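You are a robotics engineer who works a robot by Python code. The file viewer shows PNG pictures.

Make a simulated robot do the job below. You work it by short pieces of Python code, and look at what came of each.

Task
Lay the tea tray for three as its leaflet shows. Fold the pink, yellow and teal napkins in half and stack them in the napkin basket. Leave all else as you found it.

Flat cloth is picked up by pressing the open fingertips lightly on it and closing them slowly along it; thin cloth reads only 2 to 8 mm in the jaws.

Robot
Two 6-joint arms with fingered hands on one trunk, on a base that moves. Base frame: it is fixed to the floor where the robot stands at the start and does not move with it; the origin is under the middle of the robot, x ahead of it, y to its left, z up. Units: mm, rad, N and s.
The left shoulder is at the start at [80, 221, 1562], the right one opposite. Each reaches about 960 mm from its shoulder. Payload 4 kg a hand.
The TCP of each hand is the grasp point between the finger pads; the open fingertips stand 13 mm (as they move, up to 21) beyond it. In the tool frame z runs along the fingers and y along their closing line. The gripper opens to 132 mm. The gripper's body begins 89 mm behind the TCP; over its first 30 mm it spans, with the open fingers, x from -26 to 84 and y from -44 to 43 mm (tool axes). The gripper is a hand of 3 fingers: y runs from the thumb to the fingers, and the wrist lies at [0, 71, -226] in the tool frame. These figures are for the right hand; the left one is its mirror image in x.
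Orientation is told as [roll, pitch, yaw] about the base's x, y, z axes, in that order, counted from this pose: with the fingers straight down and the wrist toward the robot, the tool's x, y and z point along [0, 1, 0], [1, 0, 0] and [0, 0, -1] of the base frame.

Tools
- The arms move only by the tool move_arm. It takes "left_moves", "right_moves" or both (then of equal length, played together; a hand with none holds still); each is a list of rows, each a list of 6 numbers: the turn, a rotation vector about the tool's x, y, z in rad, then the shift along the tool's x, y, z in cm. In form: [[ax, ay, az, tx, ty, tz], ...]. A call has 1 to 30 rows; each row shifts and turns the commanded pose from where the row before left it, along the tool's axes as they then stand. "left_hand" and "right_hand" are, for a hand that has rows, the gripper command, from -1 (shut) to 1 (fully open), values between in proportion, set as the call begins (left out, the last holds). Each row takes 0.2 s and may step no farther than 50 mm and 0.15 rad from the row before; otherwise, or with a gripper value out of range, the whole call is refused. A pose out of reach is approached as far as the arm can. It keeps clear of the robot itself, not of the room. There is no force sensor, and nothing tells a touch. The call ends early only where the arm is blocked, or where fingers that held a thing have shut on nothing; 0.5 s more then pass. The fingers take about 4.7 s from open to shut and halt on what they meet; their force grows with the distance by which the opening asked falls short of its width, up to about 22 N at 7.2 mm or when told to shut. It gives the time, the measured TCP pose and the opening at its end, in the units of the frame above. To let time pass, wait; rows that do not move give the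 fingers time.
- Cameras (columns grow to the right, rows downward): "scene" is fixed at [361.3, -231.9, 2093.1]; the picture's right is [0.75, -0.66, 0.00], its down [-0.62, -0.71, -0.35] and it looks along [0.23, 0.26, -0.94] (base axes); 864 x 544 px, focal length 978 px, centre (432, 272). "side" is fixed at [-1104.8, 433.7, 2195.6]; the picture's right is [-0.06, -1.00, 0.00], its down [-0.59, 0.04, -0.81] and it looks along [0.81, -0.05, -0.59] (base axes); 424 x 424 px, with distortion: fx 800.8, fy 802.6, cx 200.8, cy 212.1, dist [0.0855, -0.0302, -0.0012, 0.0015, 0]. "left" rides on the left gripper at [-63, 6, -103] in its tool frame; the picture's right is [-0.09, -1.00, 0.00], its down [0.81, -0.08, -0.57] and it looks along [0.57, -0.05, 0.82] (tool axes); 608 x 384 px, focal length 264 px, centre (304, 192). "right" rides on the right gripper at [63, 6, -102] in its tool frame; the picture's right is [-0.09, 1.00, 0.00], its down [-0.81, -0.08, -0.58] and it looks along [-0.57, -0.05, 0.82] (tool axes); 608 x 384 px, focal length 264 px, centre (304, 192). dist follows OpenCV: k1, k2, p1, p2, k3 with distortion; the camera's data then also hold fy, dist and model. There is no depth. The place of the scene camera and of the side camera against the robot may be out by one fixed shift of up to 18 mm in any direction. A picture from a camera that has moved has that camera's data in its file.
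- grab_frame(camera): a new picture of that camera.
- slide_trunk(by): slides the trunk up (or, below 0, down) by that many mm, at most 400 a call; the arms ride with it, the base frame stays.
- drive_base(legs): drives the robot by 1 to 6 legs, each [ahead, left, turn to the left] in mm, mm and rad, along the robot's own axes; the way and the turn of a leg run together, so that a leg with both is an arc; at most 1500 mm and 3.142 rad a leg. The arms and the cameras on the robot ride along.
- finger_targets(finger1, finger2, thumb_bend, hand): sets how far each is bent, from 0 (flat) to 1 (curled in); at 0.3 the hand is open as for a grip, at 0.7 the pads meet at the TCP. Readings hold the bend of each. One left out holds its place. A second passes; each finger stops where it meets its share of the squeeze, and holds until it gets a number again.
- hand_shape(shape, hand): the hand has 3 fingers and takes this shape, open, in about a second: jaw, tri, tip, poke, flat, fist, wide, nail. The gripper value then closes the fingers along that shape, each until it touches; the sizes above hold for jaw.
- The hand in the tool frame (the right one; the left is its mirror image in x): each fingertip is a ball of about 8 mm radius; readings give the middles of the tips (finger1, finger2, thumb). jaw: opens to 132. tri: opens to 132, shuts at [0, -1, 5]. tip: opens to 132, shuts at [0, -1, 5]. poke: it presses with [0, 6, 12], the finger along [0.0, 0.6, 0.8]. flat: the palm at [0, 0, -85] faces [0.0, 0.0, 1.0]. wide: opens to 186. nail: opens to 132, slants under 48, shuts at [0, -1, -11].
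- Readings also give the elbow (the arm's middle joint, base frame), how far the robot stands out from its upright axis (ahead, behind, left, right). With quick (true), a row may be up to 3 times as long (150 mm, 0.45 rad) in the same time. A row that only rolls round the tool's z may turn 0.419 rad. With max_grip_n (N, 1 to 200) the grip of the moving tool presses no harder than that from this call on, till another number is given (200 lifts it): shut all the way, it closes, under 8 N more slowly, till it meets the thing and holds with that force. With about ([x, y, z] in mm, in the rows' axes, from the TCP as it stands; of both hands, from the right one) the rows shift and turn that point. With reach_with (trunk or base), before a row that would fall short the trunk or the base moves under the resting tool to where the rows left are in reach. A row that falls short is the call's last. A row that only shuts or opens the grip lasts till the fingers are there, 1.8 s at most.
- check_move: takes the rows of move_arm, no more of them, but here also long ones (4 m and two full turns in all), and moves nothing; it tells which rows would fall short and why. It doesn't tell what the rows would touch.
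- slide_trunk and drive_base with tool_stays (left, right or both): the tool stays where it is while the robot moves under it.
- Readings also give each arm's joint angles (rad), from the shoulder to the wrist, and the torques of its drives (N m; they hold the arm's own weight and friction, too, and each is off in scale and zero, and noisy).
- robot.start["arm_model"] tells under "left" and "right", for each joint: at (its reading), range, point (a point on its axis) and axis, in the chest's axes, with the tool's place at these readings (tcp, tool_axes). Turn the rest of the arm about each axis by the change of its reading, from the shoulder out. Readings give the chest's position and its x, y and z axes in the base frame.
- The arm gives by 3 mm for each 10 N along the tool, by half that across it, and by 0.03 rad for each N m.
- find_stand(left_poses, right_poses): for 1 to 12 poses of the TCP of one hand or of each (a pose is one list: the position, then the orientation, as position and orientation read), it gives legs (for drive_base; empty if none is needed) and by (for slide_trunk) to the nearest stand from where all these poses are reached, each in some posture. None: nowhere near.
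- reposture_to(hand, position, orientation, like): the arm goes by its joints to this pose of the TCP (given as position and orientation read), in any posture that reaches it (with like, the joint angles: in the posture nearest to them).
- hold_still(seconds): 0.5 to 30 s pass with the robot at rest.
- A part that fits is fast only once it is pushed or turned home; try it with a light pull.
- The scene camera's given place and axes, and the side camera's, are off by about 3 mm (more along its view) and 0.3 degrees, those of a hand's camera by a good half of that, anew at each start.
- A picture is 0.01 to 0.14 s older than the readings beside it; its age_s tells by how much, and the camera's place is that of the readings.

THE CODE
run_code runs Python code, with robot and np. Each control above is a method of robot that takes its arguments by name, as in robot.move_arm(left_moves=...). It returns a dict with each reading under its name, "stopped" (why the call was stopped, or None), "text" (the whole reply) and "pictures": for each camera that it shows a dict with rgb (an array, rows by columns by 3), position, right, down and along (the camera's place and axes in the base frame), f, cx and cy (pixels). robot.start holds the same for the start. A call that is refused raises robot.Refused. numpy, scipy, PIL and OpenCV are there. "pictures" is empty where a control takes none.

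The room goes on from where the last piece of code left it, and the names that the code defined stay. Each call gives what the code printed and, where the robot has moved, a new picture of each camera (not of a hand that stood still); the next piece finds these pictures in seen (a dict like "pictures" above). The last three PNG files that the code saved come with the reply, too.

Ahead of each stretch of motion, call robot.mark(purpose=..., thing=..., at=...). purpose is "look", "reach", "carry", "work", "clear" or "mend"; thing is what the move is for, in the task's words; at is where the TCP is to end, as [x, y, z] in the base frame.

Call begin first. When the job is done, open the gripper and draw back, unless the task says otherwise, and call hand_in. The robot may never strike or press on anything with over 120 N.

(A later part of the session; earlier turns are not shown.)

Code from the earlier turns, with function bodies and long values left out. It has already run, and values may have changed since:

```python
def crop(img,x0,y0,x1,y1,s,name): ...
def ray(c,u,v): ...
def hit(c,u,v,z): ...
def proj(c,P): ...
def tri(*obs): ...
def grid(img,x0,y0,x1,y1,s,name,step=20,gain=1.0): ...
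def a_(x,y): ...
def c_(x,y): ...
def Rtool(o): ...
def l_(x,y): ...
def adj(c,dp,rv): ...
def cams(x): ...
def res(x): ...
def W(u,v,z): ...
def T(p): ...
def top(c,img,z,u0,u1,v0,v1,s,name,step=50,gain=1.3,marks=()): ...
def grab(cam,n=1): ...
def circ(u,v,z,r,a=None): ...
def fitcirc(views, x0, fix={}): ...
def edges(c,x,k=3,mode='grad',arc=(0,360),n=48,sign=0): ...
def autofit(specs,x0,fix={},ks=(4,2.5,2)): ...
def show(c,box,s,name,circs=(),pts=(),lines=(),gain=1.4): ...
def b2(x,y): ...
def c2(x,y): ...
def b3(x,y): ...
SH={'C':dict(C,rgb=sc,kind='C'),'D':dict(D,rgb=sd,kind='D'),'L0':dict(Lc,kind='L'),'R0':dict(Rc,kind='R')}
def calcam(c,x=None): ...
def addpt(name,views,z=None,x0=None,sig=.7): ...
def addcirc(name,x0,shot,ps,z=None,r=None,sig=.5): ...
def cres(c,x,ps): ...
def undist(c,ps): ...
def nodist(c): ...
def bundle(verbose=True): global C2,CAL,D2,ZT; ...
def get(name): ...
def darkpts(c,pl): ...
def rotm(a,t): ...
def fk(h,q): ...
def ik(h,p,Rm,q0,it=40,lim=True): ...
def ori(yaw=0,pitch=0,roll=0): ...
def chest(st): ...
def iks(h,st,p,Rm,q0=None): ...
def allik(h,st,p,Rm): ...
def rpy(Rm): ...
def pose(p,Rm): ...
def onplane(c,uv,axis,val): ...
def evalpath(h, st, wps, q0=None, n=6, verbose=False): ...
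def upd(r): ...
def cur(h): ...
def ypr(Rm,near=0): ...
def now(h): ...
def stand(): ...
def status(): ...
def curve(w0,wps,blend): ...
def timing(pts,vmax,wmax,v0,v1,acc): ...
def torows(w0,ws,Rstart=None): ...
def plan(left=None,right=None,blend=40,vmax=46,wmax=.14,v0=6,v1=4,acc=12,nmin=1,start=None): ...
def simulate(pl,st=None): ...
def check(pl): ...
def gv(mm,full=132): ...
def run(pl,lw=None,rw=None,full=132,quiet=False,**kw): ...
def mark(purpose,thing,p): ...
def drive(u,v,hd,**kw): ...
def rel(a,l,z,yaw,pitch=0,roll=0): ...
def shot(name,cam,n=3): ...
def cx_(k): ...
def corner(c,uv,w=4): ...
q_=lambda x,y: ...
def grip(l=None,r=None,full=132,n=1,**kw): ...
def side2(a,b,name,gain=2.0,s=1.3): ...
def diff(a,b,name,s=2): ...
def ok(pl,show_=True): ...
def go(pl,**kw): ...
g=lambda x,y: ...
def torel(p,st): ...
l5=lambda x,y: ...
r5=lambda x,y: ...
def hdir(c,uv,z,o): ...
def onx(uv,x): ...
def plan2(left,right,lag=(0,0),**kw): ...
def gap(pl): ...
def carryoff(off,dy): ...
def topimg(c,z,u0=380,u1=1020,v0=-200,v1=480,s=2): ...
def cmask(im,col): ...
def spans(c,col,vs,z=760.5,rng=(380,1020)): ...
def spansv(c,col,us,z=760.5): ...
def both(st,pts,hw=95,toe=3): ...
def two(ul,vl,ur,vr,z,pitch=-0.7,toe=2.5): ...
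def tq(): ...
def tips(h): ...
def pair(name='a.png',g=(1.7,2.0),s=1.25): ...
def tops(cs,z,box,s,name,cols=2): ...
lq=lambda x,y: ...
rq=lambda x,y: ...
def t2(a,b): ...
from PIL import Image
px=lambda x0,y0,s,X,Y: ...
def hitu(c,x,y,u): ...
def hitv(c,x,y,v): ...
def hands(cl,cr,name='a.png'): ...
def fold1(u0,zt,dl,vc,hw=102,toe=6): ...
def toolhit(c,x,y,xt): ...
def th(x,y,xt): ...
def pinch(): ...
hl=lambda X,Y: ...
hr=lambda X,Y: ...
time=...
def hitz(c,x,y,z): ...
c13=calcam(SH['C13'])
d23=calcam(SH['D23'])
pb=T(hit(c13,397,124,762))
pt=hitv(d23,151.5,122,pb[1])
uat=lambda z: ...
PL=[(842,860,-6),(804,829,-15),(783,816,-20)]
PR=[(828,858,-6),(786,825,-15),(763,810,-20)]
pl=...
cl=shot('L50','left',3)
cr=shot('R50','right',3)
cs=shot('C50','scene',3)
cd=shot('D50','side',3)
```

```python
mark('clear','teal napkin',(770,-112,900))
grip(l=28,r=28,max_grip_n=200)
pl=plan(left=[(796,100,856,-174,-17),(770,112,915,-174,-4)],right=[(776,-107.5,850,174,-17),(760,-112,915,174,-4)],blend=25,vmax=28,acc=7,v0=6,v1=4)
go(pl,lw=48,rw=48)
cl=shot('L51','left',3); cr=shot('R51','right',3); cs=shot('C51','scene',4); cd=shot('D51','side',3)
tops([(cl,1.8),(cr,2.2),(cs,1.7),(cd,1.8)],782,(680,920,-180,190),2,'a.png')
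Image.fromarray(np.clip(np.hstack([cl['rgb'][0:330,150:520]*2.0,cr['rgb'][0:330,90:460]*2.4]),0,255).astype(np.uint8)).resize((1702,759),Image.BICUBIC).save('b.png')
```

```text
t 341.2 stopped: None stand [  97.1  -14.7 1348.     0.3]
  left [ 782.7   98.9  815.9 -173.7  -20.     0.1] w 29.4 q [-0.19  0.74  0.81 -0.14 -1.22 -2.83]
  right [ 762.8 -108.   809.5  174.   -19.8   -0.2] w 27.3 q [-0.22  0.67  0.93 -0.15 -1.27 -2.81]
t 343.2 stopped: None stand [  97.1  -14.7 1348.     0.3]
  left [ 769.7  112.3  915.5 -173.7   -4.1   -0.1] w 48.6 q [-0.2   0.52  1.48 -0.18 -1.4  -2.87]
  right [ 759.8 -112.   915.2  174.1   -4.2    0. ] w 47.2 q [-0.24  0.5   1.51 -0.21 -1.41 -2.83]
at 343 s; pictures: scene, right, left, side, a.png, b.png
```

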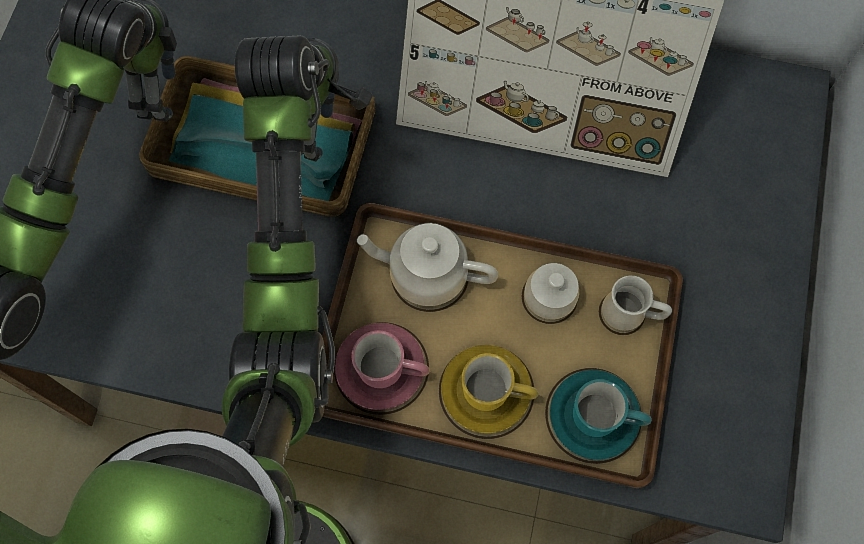

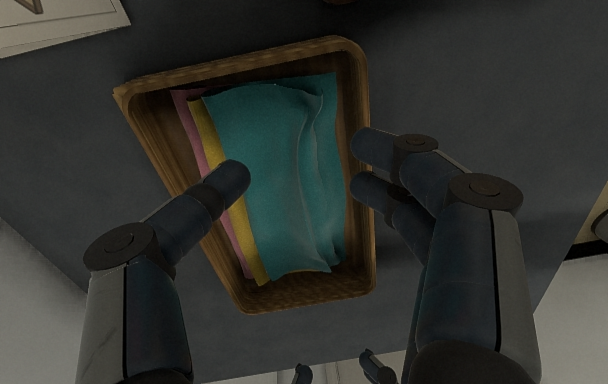

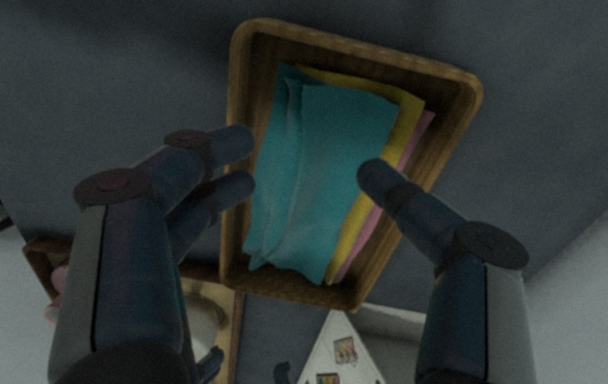

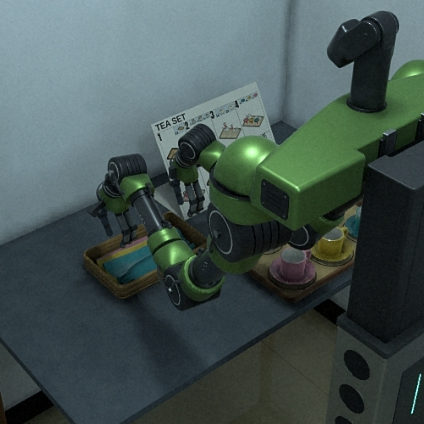

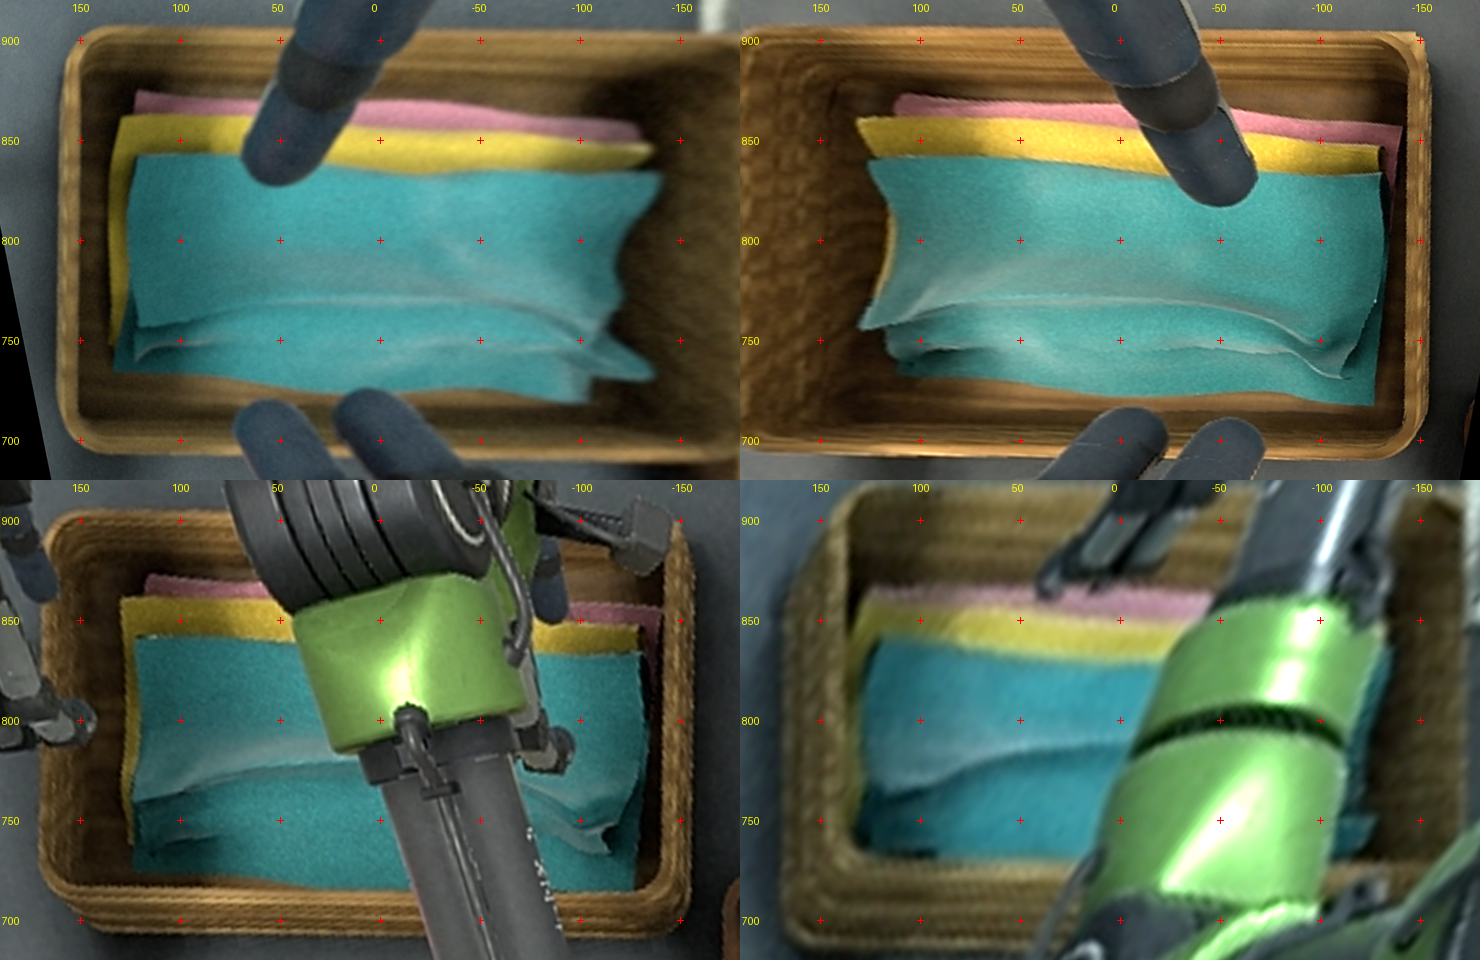

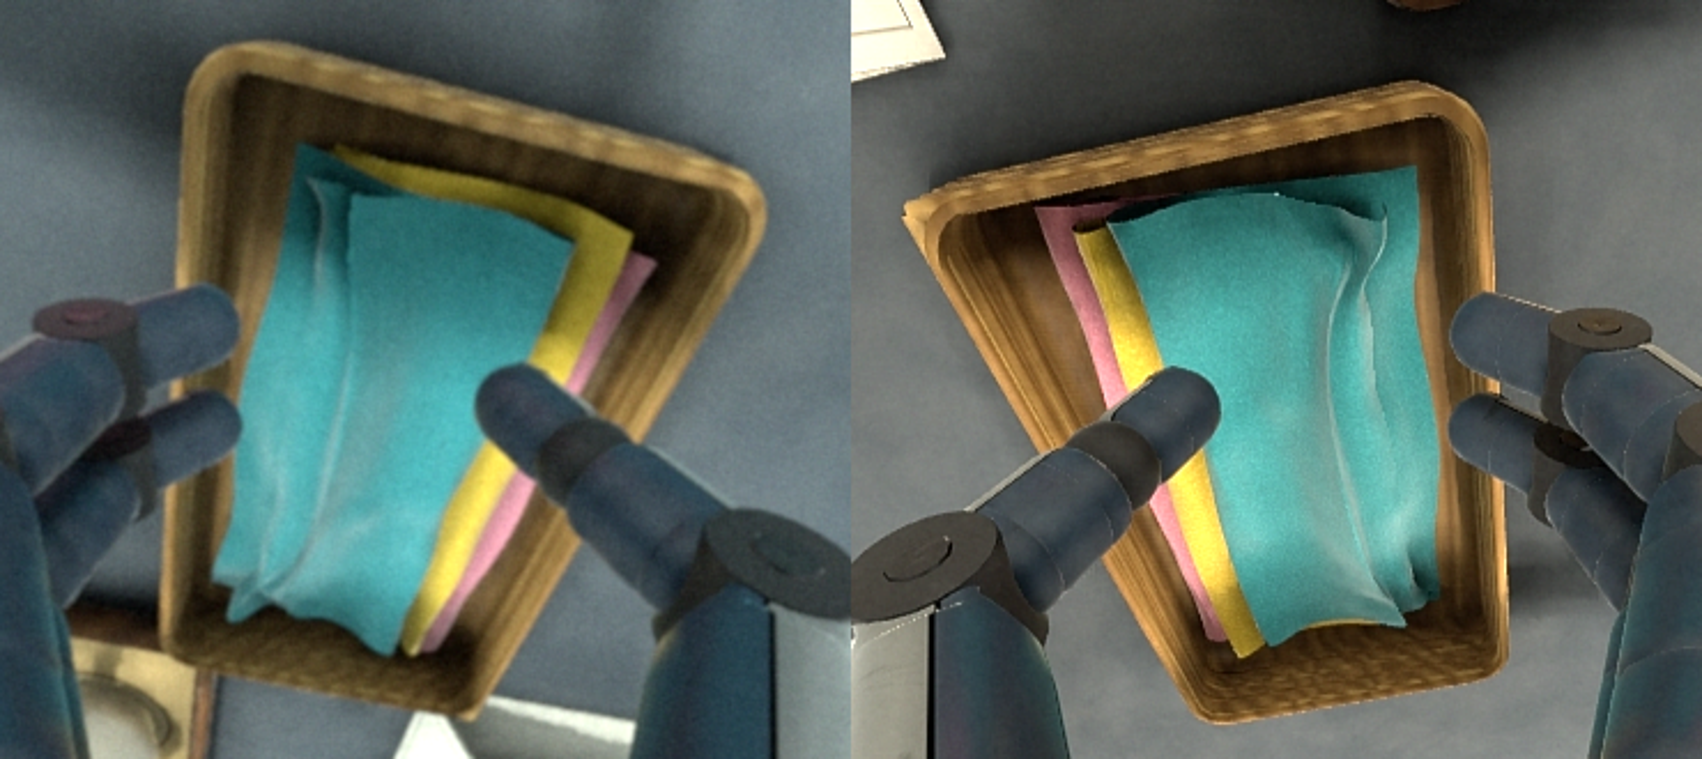

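```python
bl=lambda X,Y:(150+X/2.3-.5,Y/2.3-.5); br=lambda X,Y:(90+(X-851)/2.3-.5,Y/2.3-.5)
for nm,a,b in(('left ridge end',(352,196),(1405,627)),('right top corner',(231,621),(1385,205)),('left top corner',(308,177),(1428,600)),('left low corner',(300,143),(1440,597)),('right low corner',(212,580),(1415,166)),('teal fold L',(574,241),(1268,645)),('teal fold R',(392,656),(1108,221)),('yellow fold L',(633,231),(1241,657)),('yellow fold R',(412,657),(1076,231)),('pink fold L',(657,260),(1208,638)),('pink fold R',(428,650),(1035,207))):
    p,e=tri((cl,*bl(*a)),(cr,*br(*b)));print(nm,T(p).round(),e)
```

```text
left ridge end [757. 122. 789.] [0.3, 0.3]
right top corner [ 733. -119.  795.] [1.3, 1.3]
left top corner [739. 121. 773.] [0.3, 0.3]
left low corner [732. 131. 764.] [0.9, 0.9]
right low corner [ 715. -123.  764.] [0.2, 0.2]
teal fold L [841. 123. 783.] [0.5, 0.5]
teal fold R [ 832. -132.  787.] [0.5, 0.5]
yellow fold L [860. 131. 782.] [0.7, 0.7]
yellow fold R [ 844. -131.  786.] [0.1, 0.1]
pink fold L [879. 120. 772.] [0.4, 0.4]
pink fold R [ 859. -140.  773.] [1.6, 1.6]
at 343 s; pictures: none, as the robot has not moved
```

```python
pl=plan(left=[(520,150,990,-172,0)],right=[(520,-130,990,172,0)],vmax=36,acc=7,v0=6,v1=4)
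simulate(pl)
mark('clear','teal napkin',(520,-130,990))
go(pl,lw=132,rw=132)
time.sleep(1.5)
cs=shot('C52','scene',6); cd=shot('D52','side',4)
show(cs,(130,45,390,225),4.5,'a.png',gain=1.6)
show(cs,(290,0,730,500),2.4,'b.png',gain=1.3)
c13=calcam(SH['C13'])
dd=np.abs(cs['rgb'].astype(float)-c13['rgb'].astype(float)).max(2)
Image.fromarray(np.clip(dd*4,0,255).astype(np.uint8)).save('c.png')
```

```text
left 12 rows; margins [0.13, 0.13, 0.12, 0.12, 0.11, 0.11, 0.11, 0.1, 0.1, 0.1, 0.1, 0.1] max dq 0.13 q end [-0.24 -0.    2.46 -0.24 -1.79 -2.9 ]
right 12 rows; margins [0.18, 0.17, 0.17, 0.18, 0.18, 0.18, 0.18, 0.19, 0.19, 0.2, 0.16, 0.14] max dq 0.12 q end [-0.4   0.03  2.43 -0.35 -1.82 -2.8 ]
t 346.2 stopped: None stand [  97.1  -14.7 1348.     0.3]
  left [ 520.3  150.9  989.7 -172.2   -0.     0.1] w 132.0 q [-0.25 -0.    2.47 -0.25 -1.8  -2.9 ]
  right [ 520.1 -129.4  989.7  172.    -0.1    0.1] w 132.0 q [-0.39  0.03  2.44 -0.35 -1.82 -2.8 ]
at 346 s; pictures: scene, right, left, side, a.png, b.png, c.png
```

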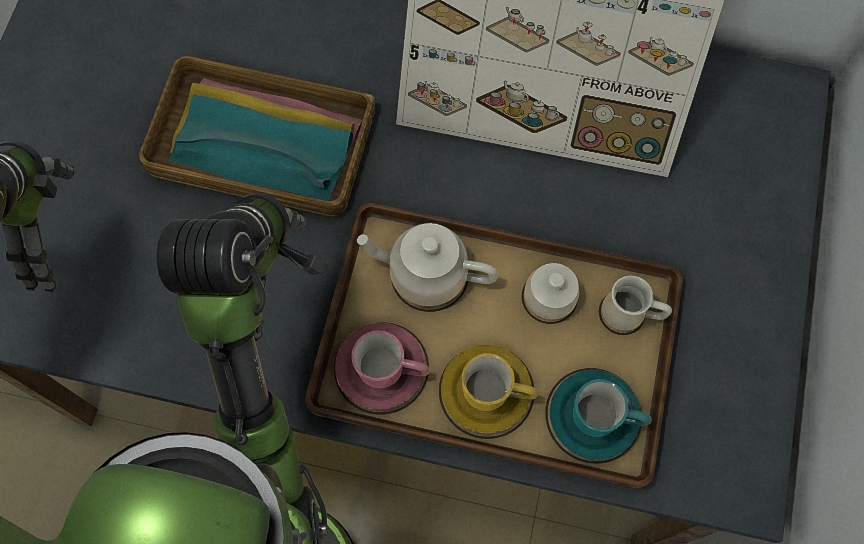

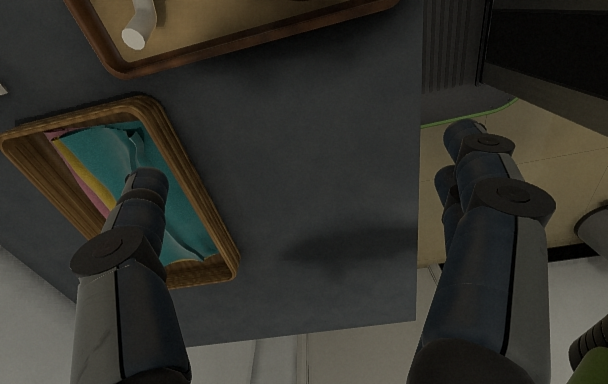

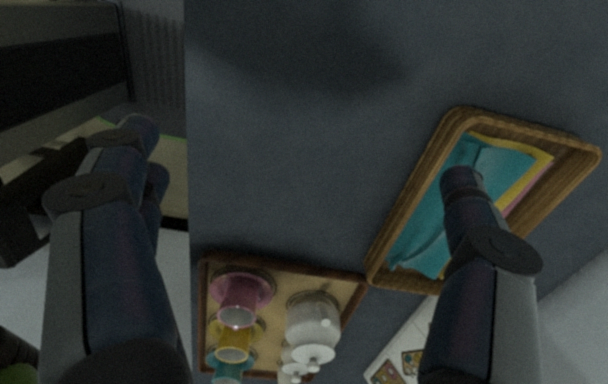

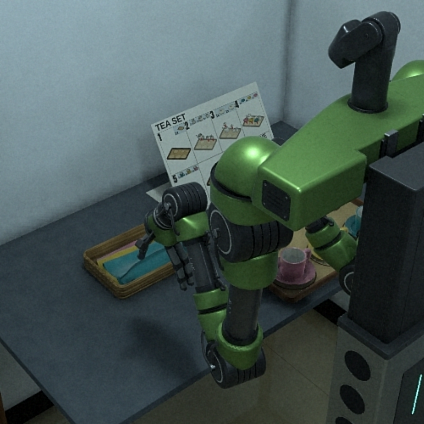

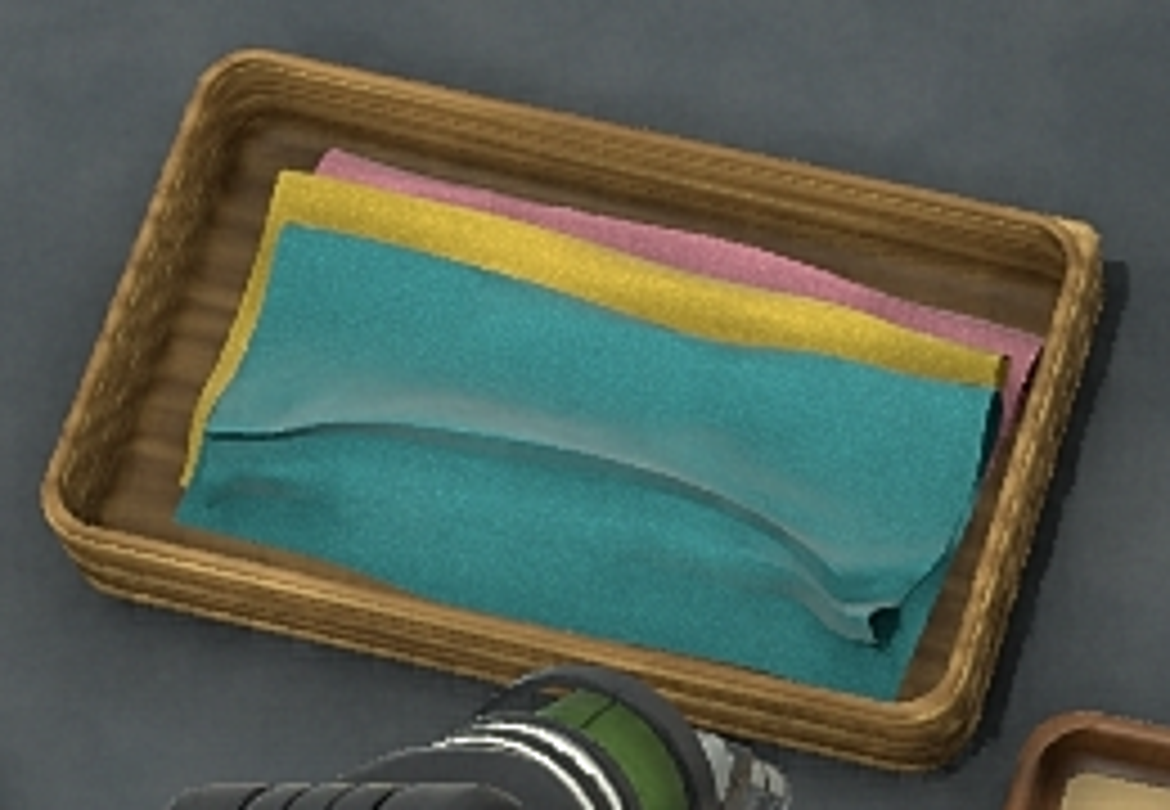

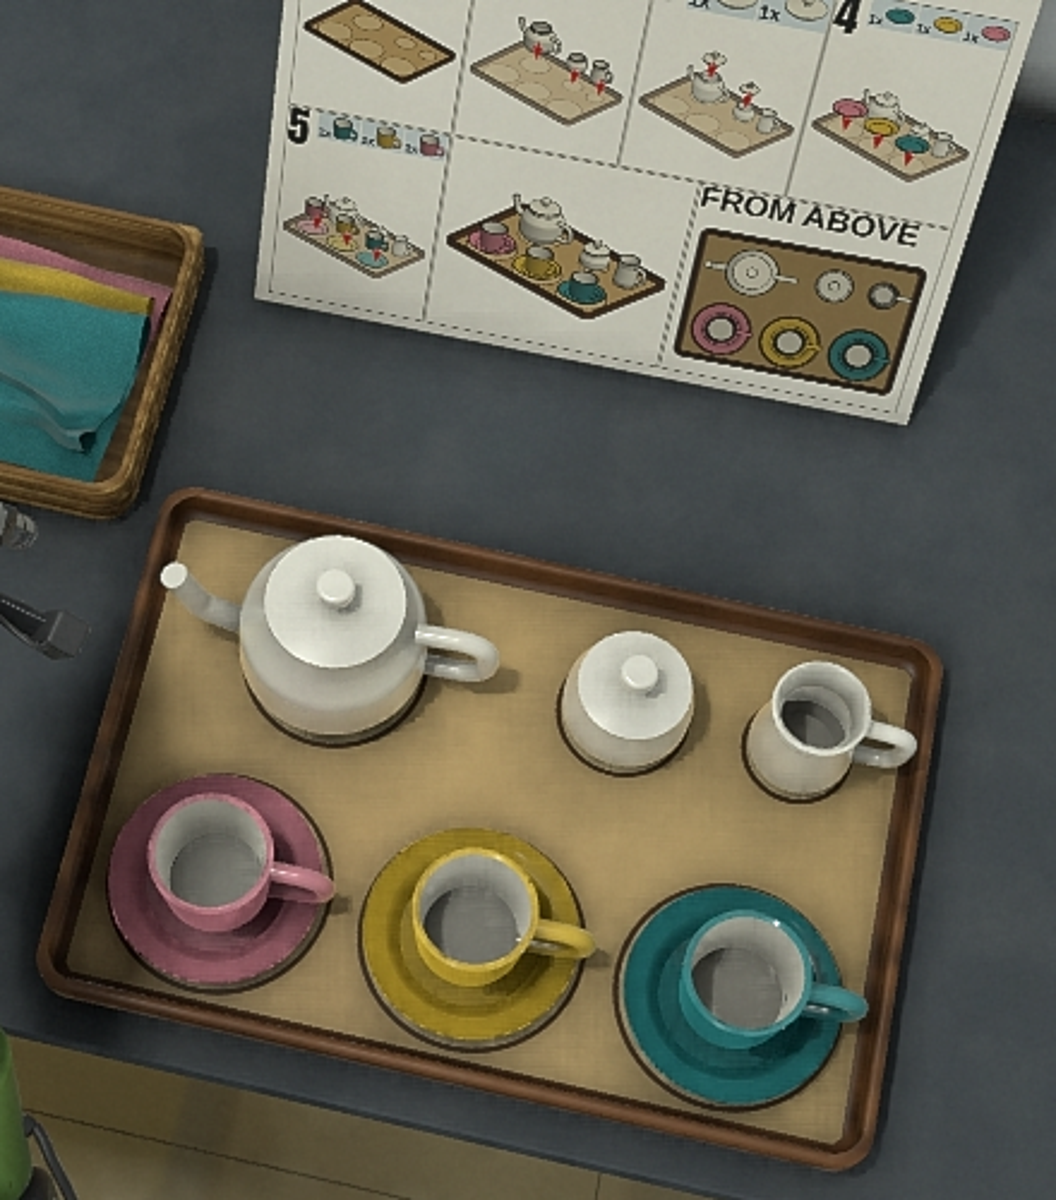

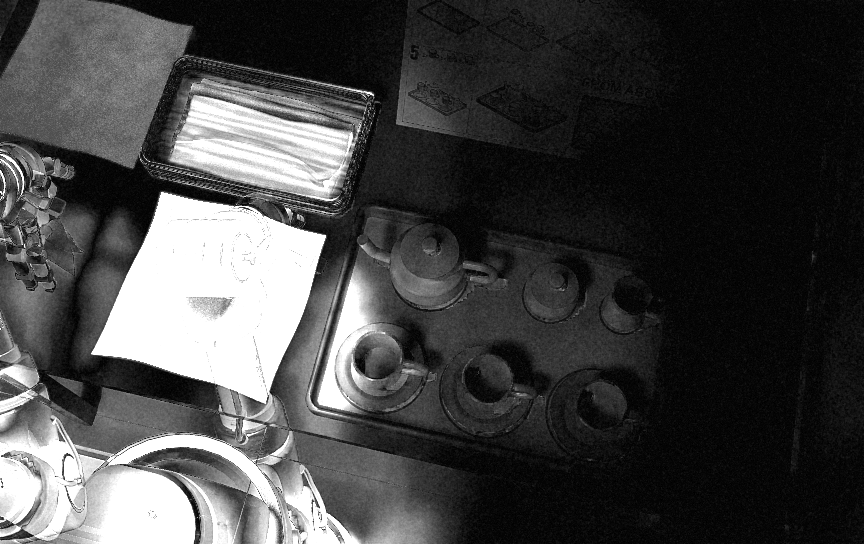

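Request:
hand_in()

```text
Handed in.
```

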